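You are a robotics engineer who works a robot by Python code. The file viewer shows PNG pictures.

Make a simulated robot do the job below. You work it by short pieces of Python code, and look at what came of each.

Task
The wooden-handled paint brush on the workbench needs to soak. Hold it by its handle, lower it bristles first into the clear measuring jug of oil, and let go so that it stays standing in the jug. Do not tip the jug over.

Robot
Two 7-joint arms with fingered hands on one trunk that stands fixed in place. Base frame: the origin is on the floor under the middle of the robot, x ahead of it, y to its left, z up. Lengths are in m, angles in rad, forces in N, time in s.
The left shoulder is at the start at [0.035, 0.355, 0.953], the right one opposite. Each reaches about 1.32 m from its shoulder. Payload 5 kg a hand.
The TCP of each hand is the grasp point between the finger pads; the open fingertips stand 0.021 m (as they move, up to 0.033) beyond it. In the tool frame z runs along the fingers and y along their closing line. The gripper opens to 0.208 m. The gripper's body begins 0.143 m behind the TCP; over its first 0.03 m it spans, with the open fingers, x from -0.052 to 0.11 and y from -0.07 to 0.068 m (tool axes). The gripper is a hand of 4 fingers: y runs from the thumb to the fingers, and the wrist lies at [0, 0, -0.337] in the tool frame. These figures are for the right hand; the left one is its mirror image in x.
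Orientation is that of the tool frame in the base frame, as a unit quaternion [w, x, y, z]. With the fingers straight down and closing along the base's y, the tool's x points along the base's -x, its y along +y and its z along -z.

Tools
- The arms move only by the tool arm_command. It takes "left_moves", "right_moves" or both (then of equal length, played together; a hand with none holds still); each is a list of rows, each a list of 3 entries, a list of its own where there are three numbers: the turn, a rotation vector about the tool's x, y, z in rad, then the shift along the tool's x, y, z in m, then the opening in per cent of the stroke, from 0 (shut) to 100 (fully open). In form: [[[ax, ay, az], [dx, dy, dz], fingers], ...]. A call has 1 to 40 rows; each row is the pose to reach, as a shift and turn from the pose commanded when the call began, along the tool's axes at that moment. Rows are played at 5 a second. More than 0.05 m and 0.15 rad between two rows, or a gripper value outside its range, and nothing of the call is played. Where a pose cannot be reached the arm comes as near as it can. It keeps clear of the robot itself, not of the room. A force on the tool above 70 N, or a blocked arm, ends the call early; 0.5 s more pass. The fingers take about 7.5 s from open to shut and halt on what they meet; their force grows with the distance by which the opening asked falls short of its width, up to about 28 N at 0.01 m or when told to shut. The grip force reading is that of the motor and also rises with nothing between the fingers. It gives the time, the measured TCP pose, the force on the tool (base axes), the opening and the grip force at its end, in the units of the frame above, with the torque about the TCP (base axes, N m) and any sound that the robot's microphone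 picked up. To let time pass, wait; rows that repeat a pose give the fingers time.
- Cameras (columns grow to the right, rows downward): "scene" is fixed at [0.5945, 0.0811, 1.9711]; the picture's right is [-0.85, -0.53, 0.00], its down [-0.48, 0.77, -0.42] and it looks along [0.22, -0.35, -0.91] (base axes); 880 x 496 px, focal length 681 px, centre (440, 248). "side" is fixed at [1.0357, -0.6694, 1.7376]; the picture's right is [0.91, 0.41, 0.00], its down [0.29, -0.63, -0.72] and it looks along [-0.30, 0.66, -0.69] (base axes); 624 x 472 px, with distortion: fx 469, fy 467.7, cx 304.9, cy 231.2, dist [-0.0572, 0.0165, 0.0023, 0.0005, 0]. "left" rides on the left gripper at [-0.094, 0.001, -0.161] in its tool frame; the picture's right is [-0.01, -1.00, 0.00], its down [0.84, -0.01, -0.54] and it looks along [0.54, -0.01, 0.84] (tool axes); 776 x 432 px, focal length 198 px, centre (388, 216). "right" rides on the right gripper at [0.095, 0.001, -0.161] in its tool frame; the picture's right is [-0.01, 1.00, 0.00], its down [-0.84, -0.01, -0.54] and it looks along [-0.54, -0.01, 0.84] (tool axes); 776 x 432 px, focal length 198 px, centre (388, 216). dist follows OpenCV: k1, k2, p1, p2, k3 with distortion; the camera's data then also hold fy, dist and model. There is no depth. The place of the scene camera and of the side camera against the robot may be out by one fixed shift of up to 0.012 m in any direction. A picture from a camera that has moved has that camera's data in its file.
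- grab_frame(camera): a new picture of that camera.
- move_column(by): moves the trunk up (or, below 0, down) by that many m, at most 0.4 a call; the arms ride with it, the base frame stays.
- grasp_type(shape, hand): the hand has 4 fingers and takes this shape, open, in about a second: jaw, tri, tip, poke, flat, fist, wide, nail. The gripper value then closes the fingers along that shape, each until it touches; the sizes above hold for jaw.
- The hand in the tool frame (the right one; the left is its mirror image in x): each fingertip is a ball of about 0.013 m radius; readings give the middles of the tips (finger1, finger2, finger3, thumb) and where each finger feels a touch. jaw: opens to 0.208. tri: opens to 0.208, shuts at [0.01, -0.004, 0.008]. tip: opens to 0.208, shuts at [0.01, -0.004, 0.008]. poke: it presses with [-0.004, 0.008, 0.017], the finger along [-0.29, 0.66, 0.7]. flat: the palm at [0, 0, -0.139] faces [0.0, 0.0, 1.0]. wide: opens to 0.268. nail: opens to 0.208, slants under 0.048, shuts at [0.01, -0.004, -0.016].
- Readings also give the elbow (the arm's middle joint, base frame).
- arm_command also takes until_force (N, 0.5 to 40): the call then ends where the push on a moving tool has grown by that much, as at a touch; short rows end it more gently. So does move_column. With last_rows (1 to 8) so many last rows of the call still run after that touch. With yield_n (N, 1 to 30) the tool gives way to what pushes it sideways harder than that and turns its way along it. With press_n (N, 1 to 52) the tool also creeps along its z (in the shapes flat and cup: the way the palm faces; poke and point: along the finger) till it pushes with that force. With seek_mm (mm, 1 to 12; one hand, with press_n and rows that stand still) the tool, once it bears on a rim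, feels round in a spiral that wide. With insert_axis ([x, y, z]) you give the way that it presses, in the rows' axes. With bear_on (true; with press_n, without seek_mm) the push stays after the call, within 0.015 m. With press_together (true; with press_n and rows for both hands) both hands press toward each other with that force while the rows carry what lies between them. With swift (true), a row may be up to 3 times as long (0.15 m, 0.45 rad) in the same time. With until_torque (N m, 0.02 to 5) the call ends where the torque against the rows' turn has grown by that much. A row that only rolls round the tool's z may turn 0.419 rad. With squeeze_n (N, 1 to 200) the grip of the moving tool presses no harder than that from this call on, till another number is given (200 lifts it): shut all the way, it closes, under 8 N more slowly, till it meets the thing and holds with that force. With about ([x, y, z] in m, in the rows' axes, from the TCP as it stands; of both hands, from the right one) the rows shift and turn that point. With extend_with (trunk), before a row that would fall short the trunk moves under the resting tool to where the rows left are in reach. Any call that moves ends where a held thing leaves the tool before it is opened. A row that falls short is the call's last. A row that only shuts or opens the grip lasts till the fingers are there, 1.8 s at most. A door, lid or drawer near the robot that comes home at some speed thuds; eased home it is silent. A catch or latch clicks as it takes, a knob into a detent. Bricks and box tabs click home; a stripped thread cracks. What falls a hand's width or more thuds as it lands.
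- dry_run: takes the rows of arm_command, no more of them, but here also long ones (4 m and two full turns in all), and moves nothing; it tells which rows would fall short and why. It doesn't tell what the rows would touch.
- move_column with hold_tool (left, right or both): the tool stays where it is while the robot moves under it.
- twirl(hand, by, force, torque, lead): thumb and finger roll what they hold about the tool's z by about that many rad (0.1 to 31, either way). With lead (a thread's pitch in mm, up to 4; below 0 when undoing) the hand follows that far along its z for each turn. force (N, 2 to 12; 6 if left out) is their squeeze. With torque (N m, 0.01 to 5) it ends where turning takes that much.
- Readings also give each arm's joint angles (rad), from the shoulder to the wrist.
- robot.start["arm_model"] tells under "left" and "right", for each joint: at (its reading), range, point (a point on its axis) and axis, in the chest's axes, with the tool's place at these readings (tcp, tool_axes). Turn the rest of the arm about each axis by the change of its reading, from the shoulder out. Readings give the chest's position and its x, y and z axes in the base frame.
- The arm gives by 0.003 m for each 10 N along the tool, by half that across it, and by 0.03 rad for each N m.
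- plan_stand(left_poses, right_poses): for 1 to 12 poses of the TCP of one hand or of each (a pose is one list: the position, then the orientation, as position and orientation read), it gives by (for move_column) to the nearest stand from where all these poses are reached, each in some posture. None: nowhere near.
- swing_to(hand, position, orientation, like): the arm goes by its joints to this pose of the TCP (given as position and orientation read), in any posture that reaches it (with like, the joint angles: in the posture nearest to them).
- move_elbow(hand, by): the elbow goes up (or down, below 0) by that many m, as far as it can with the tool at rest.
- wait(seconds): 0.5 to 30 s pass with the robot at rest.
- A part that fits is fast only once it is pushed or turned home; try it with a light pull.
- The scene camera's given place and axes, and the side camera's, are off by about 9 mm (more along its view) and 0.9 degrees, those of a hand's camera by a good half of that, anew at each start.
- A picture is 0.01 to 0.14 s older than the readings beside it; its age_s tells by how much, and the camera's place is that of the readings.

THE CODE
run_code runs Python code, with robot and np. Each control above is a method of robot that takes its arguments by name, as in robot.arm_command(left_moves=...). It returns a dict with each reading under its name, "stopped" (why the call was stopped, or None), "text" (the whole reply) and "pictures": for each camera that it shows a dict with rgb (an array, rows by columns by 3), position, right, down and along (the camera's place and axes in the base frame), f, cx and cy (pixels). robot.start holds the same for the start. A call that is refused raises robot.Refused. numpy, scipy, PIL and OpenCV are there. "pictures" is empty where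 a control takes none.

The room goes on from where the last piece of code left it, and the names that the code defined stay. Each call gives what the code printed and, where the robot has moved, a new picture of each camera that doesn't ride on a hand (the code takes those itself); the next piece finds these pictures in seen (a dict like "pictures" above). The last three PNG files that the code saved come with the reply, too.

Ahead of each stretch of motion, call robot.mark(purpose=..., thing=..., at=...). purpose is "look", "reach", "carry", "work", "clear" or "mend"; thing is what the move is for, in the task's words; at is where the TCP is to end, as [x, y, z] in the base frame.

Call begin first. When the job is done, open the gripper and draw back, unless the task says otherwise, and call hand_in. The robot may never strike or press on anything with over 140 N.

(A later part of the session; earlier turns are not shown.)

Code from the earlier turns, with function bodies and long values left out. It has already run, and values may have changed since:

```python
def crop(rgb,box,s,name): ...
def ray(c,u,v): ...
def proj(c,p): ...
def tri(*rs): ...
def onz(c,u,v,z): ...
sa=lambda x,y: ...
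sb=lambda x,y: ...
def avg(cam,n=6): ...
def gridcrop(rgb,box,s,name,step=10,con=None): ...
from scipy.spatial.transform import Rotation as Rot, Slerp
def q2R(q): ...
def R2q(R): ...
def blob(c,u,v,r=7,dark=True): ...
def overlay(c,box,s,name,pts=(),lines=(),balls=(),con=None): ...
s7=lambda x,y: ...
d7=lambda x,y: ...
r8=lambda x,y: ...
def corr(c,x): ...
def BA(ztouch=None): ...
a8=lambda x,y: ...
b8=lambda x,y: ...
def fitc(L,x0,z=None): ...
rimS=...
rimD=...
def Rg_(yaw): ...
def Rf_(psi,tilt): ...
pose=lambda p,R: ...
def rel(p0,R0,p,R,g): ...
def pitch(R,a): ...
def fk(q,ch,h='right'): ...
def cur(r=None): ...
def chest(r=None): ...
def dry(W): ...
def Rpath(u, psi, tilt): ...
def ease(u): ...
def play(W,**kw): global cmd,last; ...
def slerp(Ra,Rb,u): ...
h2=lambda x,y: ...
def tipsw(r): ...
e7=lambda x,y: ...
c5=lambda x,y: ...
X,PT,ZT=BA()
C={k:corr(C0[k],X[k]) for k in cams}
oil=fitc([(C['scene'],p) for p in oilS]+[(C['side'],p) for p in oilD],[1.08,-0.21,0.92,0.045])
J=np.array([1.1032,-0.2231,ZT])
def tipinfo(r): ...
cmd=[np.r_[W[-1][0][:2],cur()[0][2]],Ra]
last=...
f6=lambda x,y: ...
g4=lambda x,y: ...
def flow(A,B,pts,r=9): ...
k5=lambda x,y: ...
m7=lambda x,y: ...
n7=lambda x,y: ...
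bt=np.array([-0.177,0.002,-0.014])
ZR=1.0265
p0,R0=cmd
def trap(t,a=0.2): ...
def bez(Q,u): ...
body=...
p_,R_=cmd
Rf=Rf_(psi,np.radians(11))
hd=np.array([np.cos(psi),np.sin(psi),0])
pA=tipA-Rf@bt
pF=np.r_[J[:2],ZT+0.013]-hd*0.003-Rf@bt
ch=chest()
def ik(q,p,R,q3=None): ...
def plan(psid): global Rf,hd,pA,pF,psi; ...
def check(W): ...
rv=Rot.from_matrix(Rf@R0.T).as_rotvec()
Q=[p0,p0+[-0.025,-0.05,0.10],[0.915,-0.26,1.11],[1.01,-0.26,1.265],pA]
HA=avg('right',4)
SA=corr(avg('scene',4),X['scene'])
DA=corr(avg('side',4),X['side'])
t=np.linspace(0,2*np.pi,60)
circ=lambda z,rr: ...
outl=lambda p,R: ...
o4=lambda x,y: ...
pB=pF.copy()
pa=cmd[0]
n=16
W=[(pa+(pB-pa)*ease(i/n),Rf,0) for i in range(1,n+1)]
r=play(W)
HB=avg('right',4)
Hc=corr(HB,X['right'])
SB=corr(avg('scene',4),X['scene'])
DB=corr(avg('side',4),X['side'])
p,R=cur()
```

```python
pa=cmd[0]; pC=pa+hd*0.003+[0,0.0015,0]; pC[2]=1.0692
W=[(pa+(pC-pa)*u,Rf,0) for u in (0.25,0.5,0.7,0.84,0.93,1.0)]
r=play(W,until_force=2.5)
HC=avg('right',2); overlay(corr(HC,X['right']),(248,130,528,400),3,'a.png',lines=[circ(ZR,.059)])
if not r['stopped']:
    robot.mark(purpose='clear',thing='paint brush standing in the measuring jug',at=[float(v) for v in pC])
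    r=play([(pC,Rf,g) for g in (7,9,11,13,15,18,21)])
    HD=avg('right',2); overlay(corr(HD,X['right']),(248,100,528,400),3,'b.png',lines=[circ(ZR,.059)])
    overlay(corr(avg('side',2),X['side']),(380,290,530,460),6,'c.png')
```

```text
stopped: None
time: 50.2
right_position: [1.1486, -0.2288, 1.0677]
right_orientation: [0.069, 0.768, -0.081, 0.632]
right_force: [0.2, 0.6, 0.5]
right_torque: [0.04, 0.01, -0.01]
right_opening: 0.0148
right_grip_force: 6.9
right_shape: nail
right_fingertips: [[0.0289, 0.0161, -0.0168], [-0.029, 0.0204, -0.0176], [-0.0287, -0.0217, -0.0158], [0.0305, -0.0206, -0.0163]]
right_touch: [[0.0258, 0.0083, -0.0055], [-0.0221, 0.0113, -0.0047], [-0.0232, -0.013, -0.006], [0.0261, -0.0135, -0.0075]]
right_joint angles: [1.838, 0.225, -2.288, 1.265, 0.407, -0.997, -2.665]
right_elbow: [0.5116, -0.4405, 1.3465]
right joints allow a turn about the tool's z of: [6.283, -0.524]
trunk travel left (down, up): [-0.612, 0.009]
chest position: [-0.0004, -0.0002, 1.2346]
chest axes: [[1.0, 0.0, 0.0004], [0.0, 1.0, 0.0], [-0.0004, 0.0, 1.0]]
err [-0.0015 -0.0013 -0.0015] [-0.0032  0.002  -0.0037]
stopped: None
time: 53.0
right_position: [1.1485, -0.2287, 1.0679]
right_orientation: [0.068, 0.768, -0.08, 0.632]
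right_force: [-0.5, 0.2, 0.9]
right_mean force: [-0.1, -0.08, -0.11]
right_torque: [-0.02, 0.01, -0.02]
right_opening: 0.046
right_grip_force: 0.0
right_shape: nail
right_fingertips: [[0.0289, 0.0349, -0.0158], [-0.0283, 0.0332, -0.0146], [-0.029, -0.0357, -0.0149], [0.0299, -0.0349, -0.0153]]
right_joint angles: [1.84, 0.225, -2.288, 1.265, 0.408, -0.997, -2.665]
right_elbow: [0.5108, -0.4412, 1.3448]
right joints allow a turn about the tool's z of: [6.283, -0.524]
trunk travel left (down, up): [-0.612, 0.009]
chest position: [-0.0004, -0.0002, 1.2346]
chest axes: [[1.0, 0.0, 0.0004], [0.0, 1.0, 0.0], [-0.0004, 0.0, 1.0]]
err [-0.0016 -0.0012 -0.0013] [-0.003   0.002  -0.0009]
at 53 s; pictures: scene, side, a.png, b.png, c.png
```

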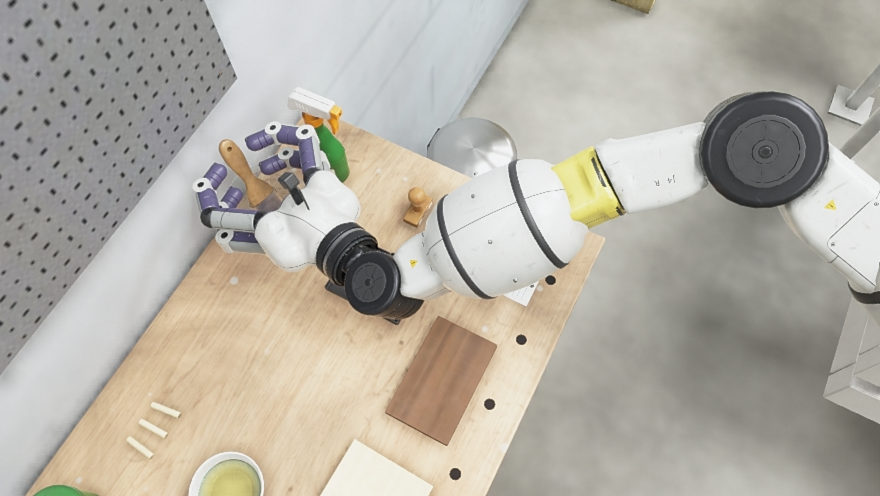

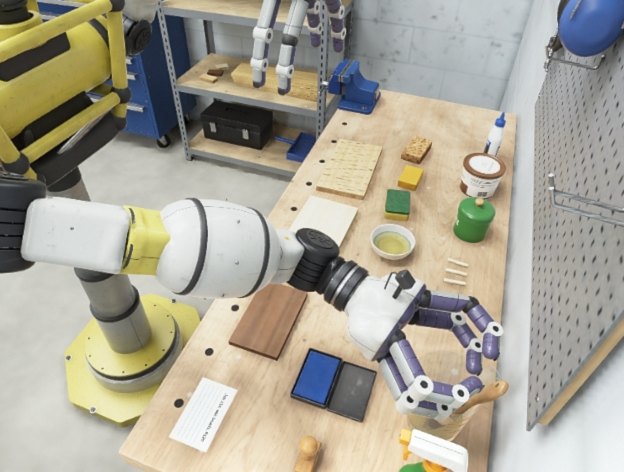

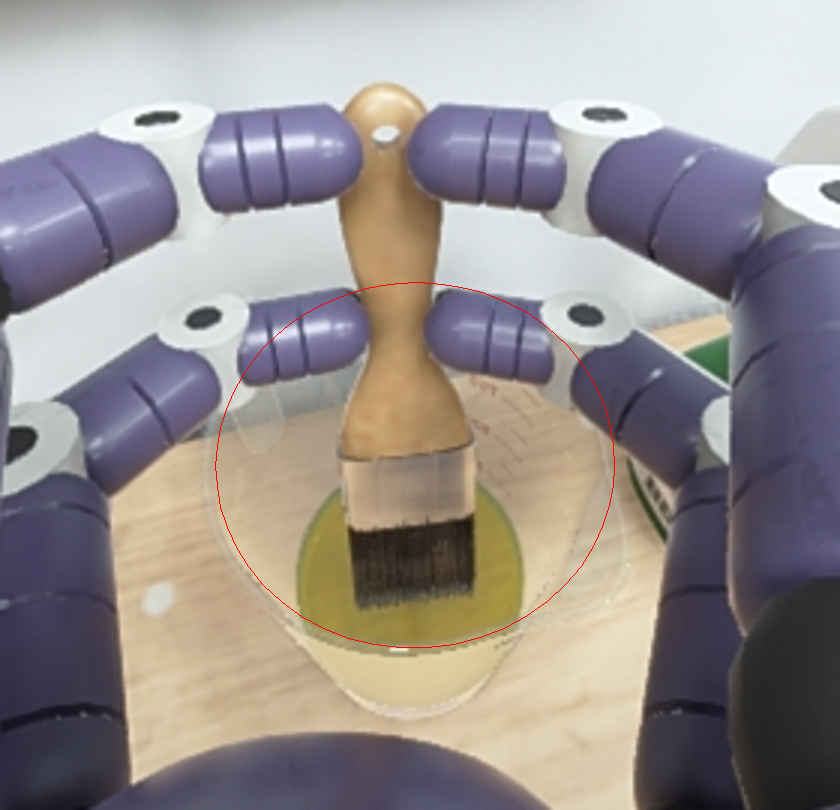

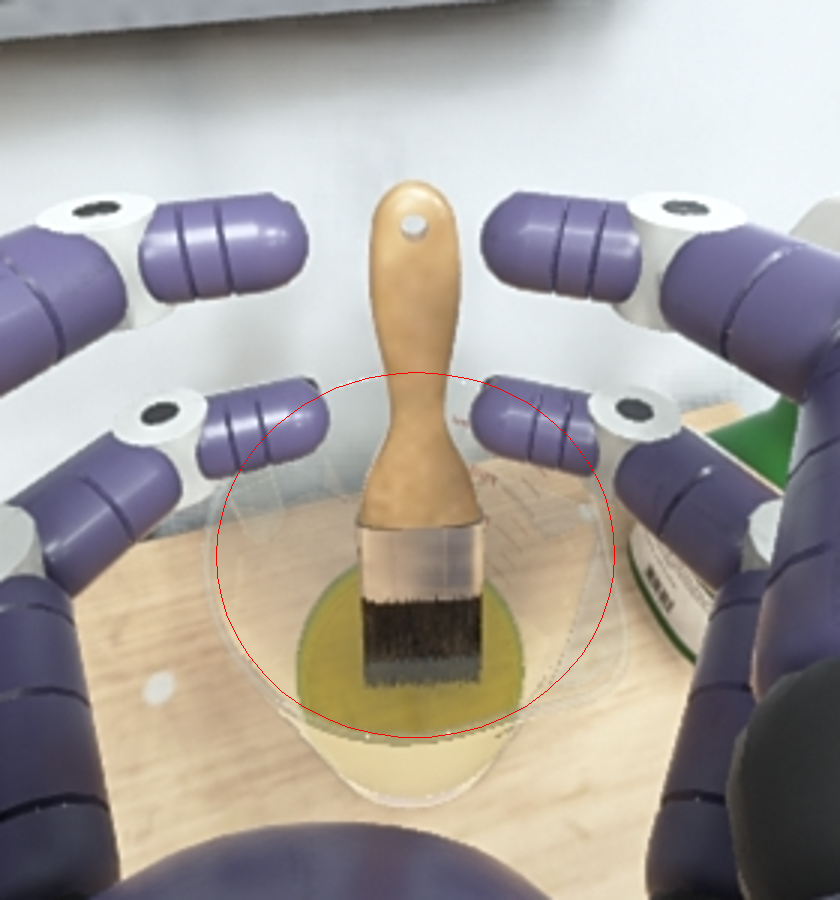

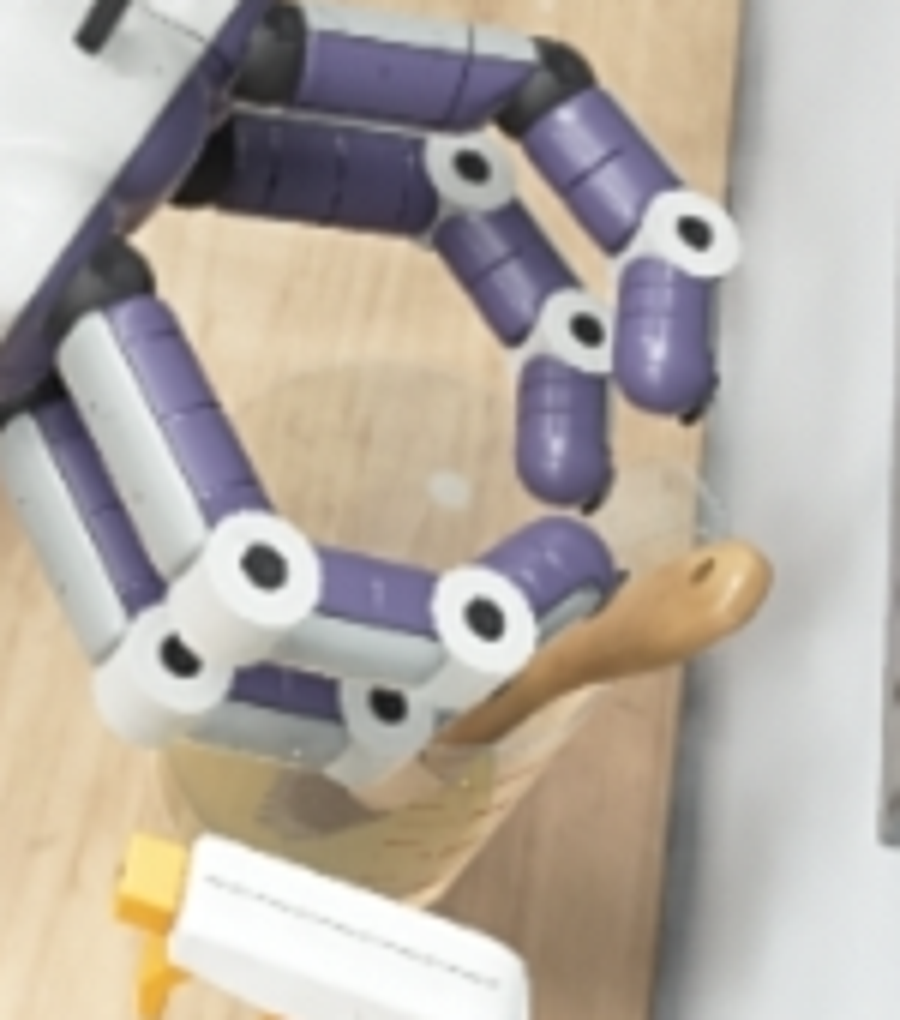

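```python
pa=cmd[0]; pE=pa-hd*0.22+[0,0,0.14]
robot.mark(purpose='clear',thing='paint brush standing in the measuring jug',at=[float(v) for v in pE])
Q=[pa,pa-hd*0.04+[0,0,0.08],pE]; n=22
W=[(bez(Q,ease(i/n)),Rf,21+2.7*max(0,i-7)) for i in range(1,n+1)]
print(dry([w[:2] for w in W]))
r=play(W)
SE=corr(avg('scene',4),X['scene']); DE=corr(avg('side',4),X['side']); HE=corr(avg('right',3),X['right'])
overlay(SE,(170,110,370,280),5,'a.png',lines=[circ(ZR,.059)])
overlay(DE,(380,310,530,470),6,'b.png',lines=[circ(ZR,.059)])
overlay(HE,(268,120,508,330),4,'c.png')
```

```text
every row is in reach
stopped: None
time: 57.8
right_position: [0.9339, -0.1834, 1.2089]
right_orientation: [0.067, 0.767, -0.08, 0.633]
right_force: [1.2, 0.4, 0.5]
right_torque: [-0.03, 0.02, 0.0]
right_opening: 0.1269
right_grip_force: 0.0
right_shape: nail
right_fingertips: [[0.0291, 0.0758, 0.0083], [-0.0289, 0.0755, 0.0089], [-0.0288, -0.0754, 0.0084], [0.0299, -0.0763, 0.0078]]
right_joint angles: [2.157, 0.34, -2.206, 1.88, 0.574, -1.37, -2.658]
right_elbow: [0.4408, -0.497, 1.4852]
right joints allow a turn about the tool's z of: [6.283, -0.698]
trunk travel left (down, up): [-0.612, 0.009]
chest position: [-0.0004, -0.0002, 1.2345]
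chest axes: [[1.0, 0.0, 0.0004], [0.0, 1.0, 0.0], [-0.0004, 0.0, 1.0]]
err [-0.001  -0.0016 -0.0003] [-0.0017 -0.001   0.0004]
at 58 s; pictures: scene, side, a.png, b.png, c.png
```

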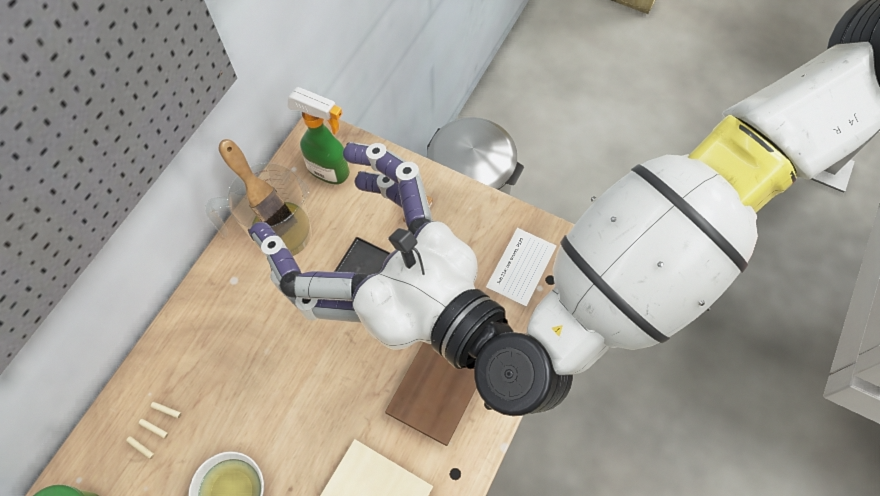

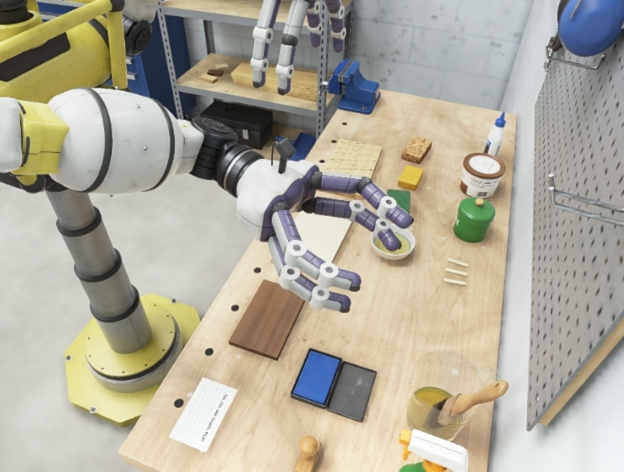

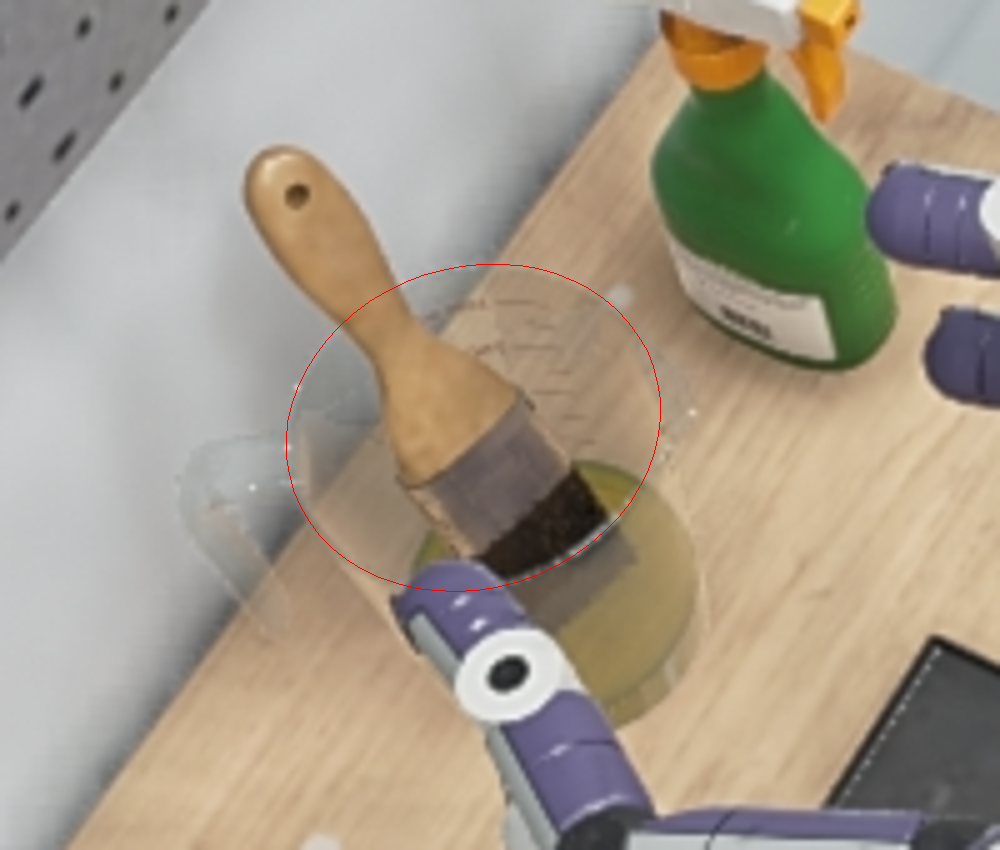

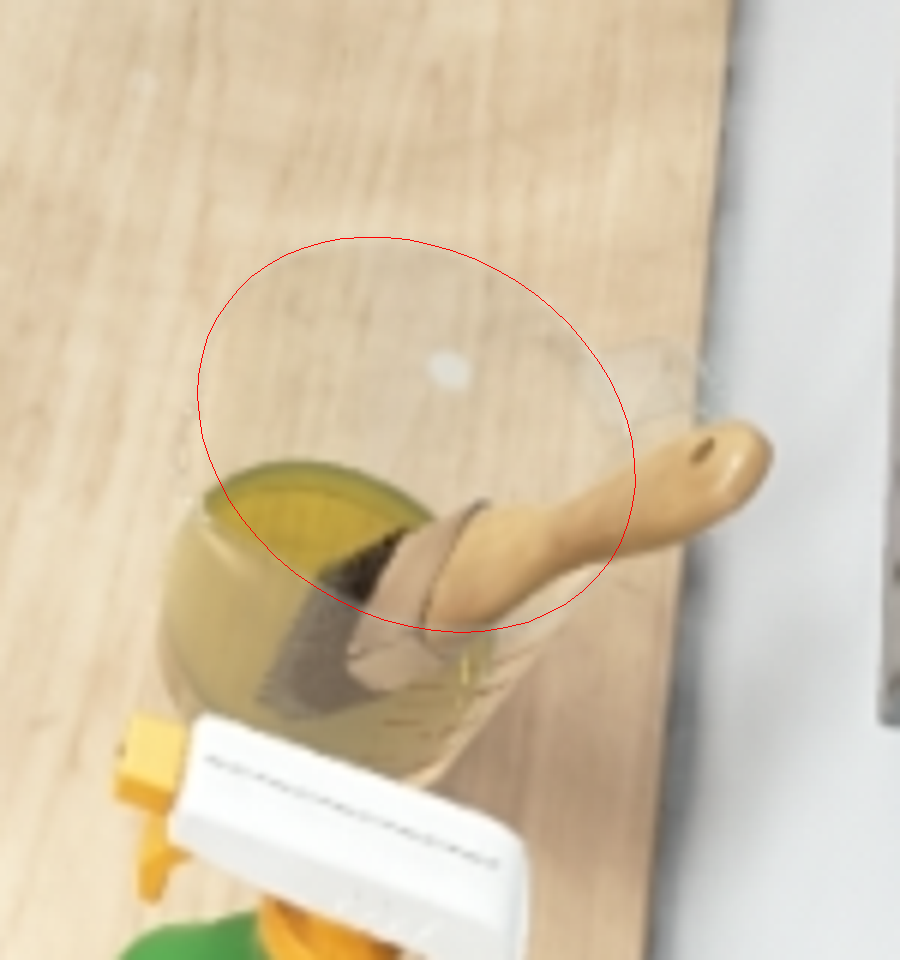

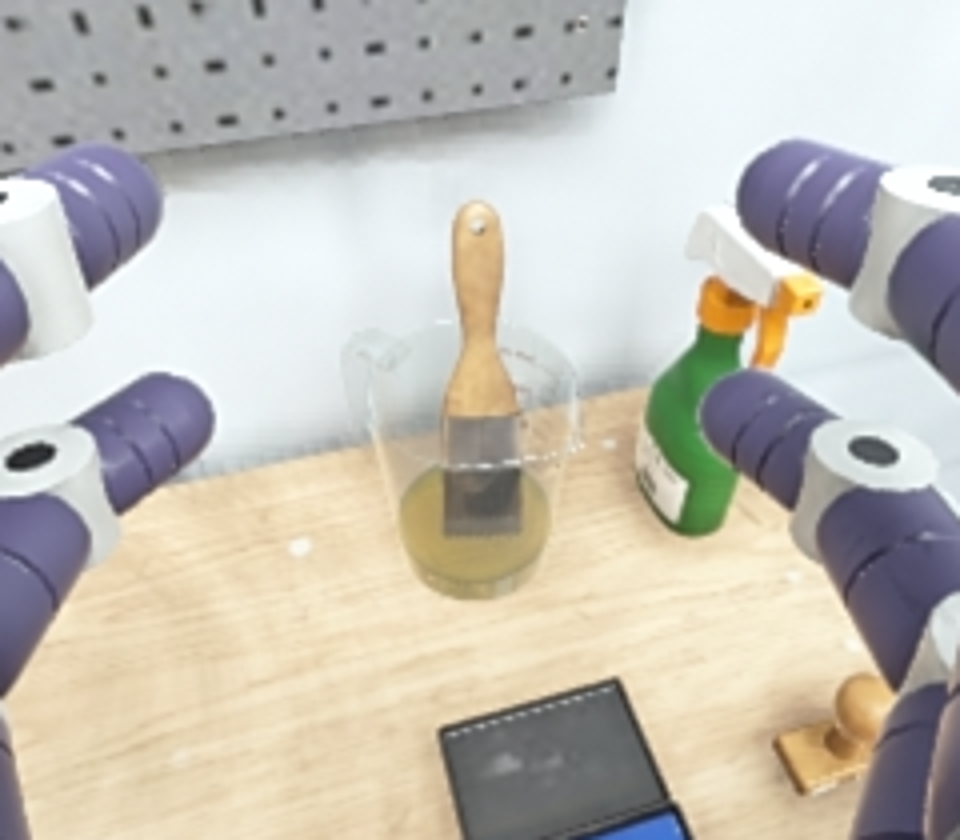

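```python
hole,e=tri(ray(SE,170+296/5,110+195/5),ray(DE,380+703/6,310+450/6),ray(HE,268+478/4,120+227/4)); print('hole',hole,e)
tc,e=tri(ray(SE,170+638/5,110+562/5),ray(DE,380+270/6,310+712/6),ray(HE,268+521/4,120+534/4)); print('tip corner',tc,e)
tl=onz(HE,268+445/4,120+535/4,tc[2]); tm=(tc+tl)/2; v=hole-tm
print('tip',tm,'lean',np.degrees(np.arccos(v[2]/np.linalg.norm(v))),'len',np.linalg.norm(v),'oil z',oil[2])
```

```text
hole [ 1.1656 -0.2392  1.0877] [0.0002, 0.0006, 0.0008]
tip corner [ 1.0941 -0.2512  0.8918] [0.0021, 0.0013, 0.0008]
tip [ 1.0998 -0.2263  0.8918] lean 18.896499502496795 len 0.2071045916219381 oil z 0.9080565762177001
at 58 s; pictures: none, as the robot has not moved
```

Request:
hand_in()

```text
Handed in.
```

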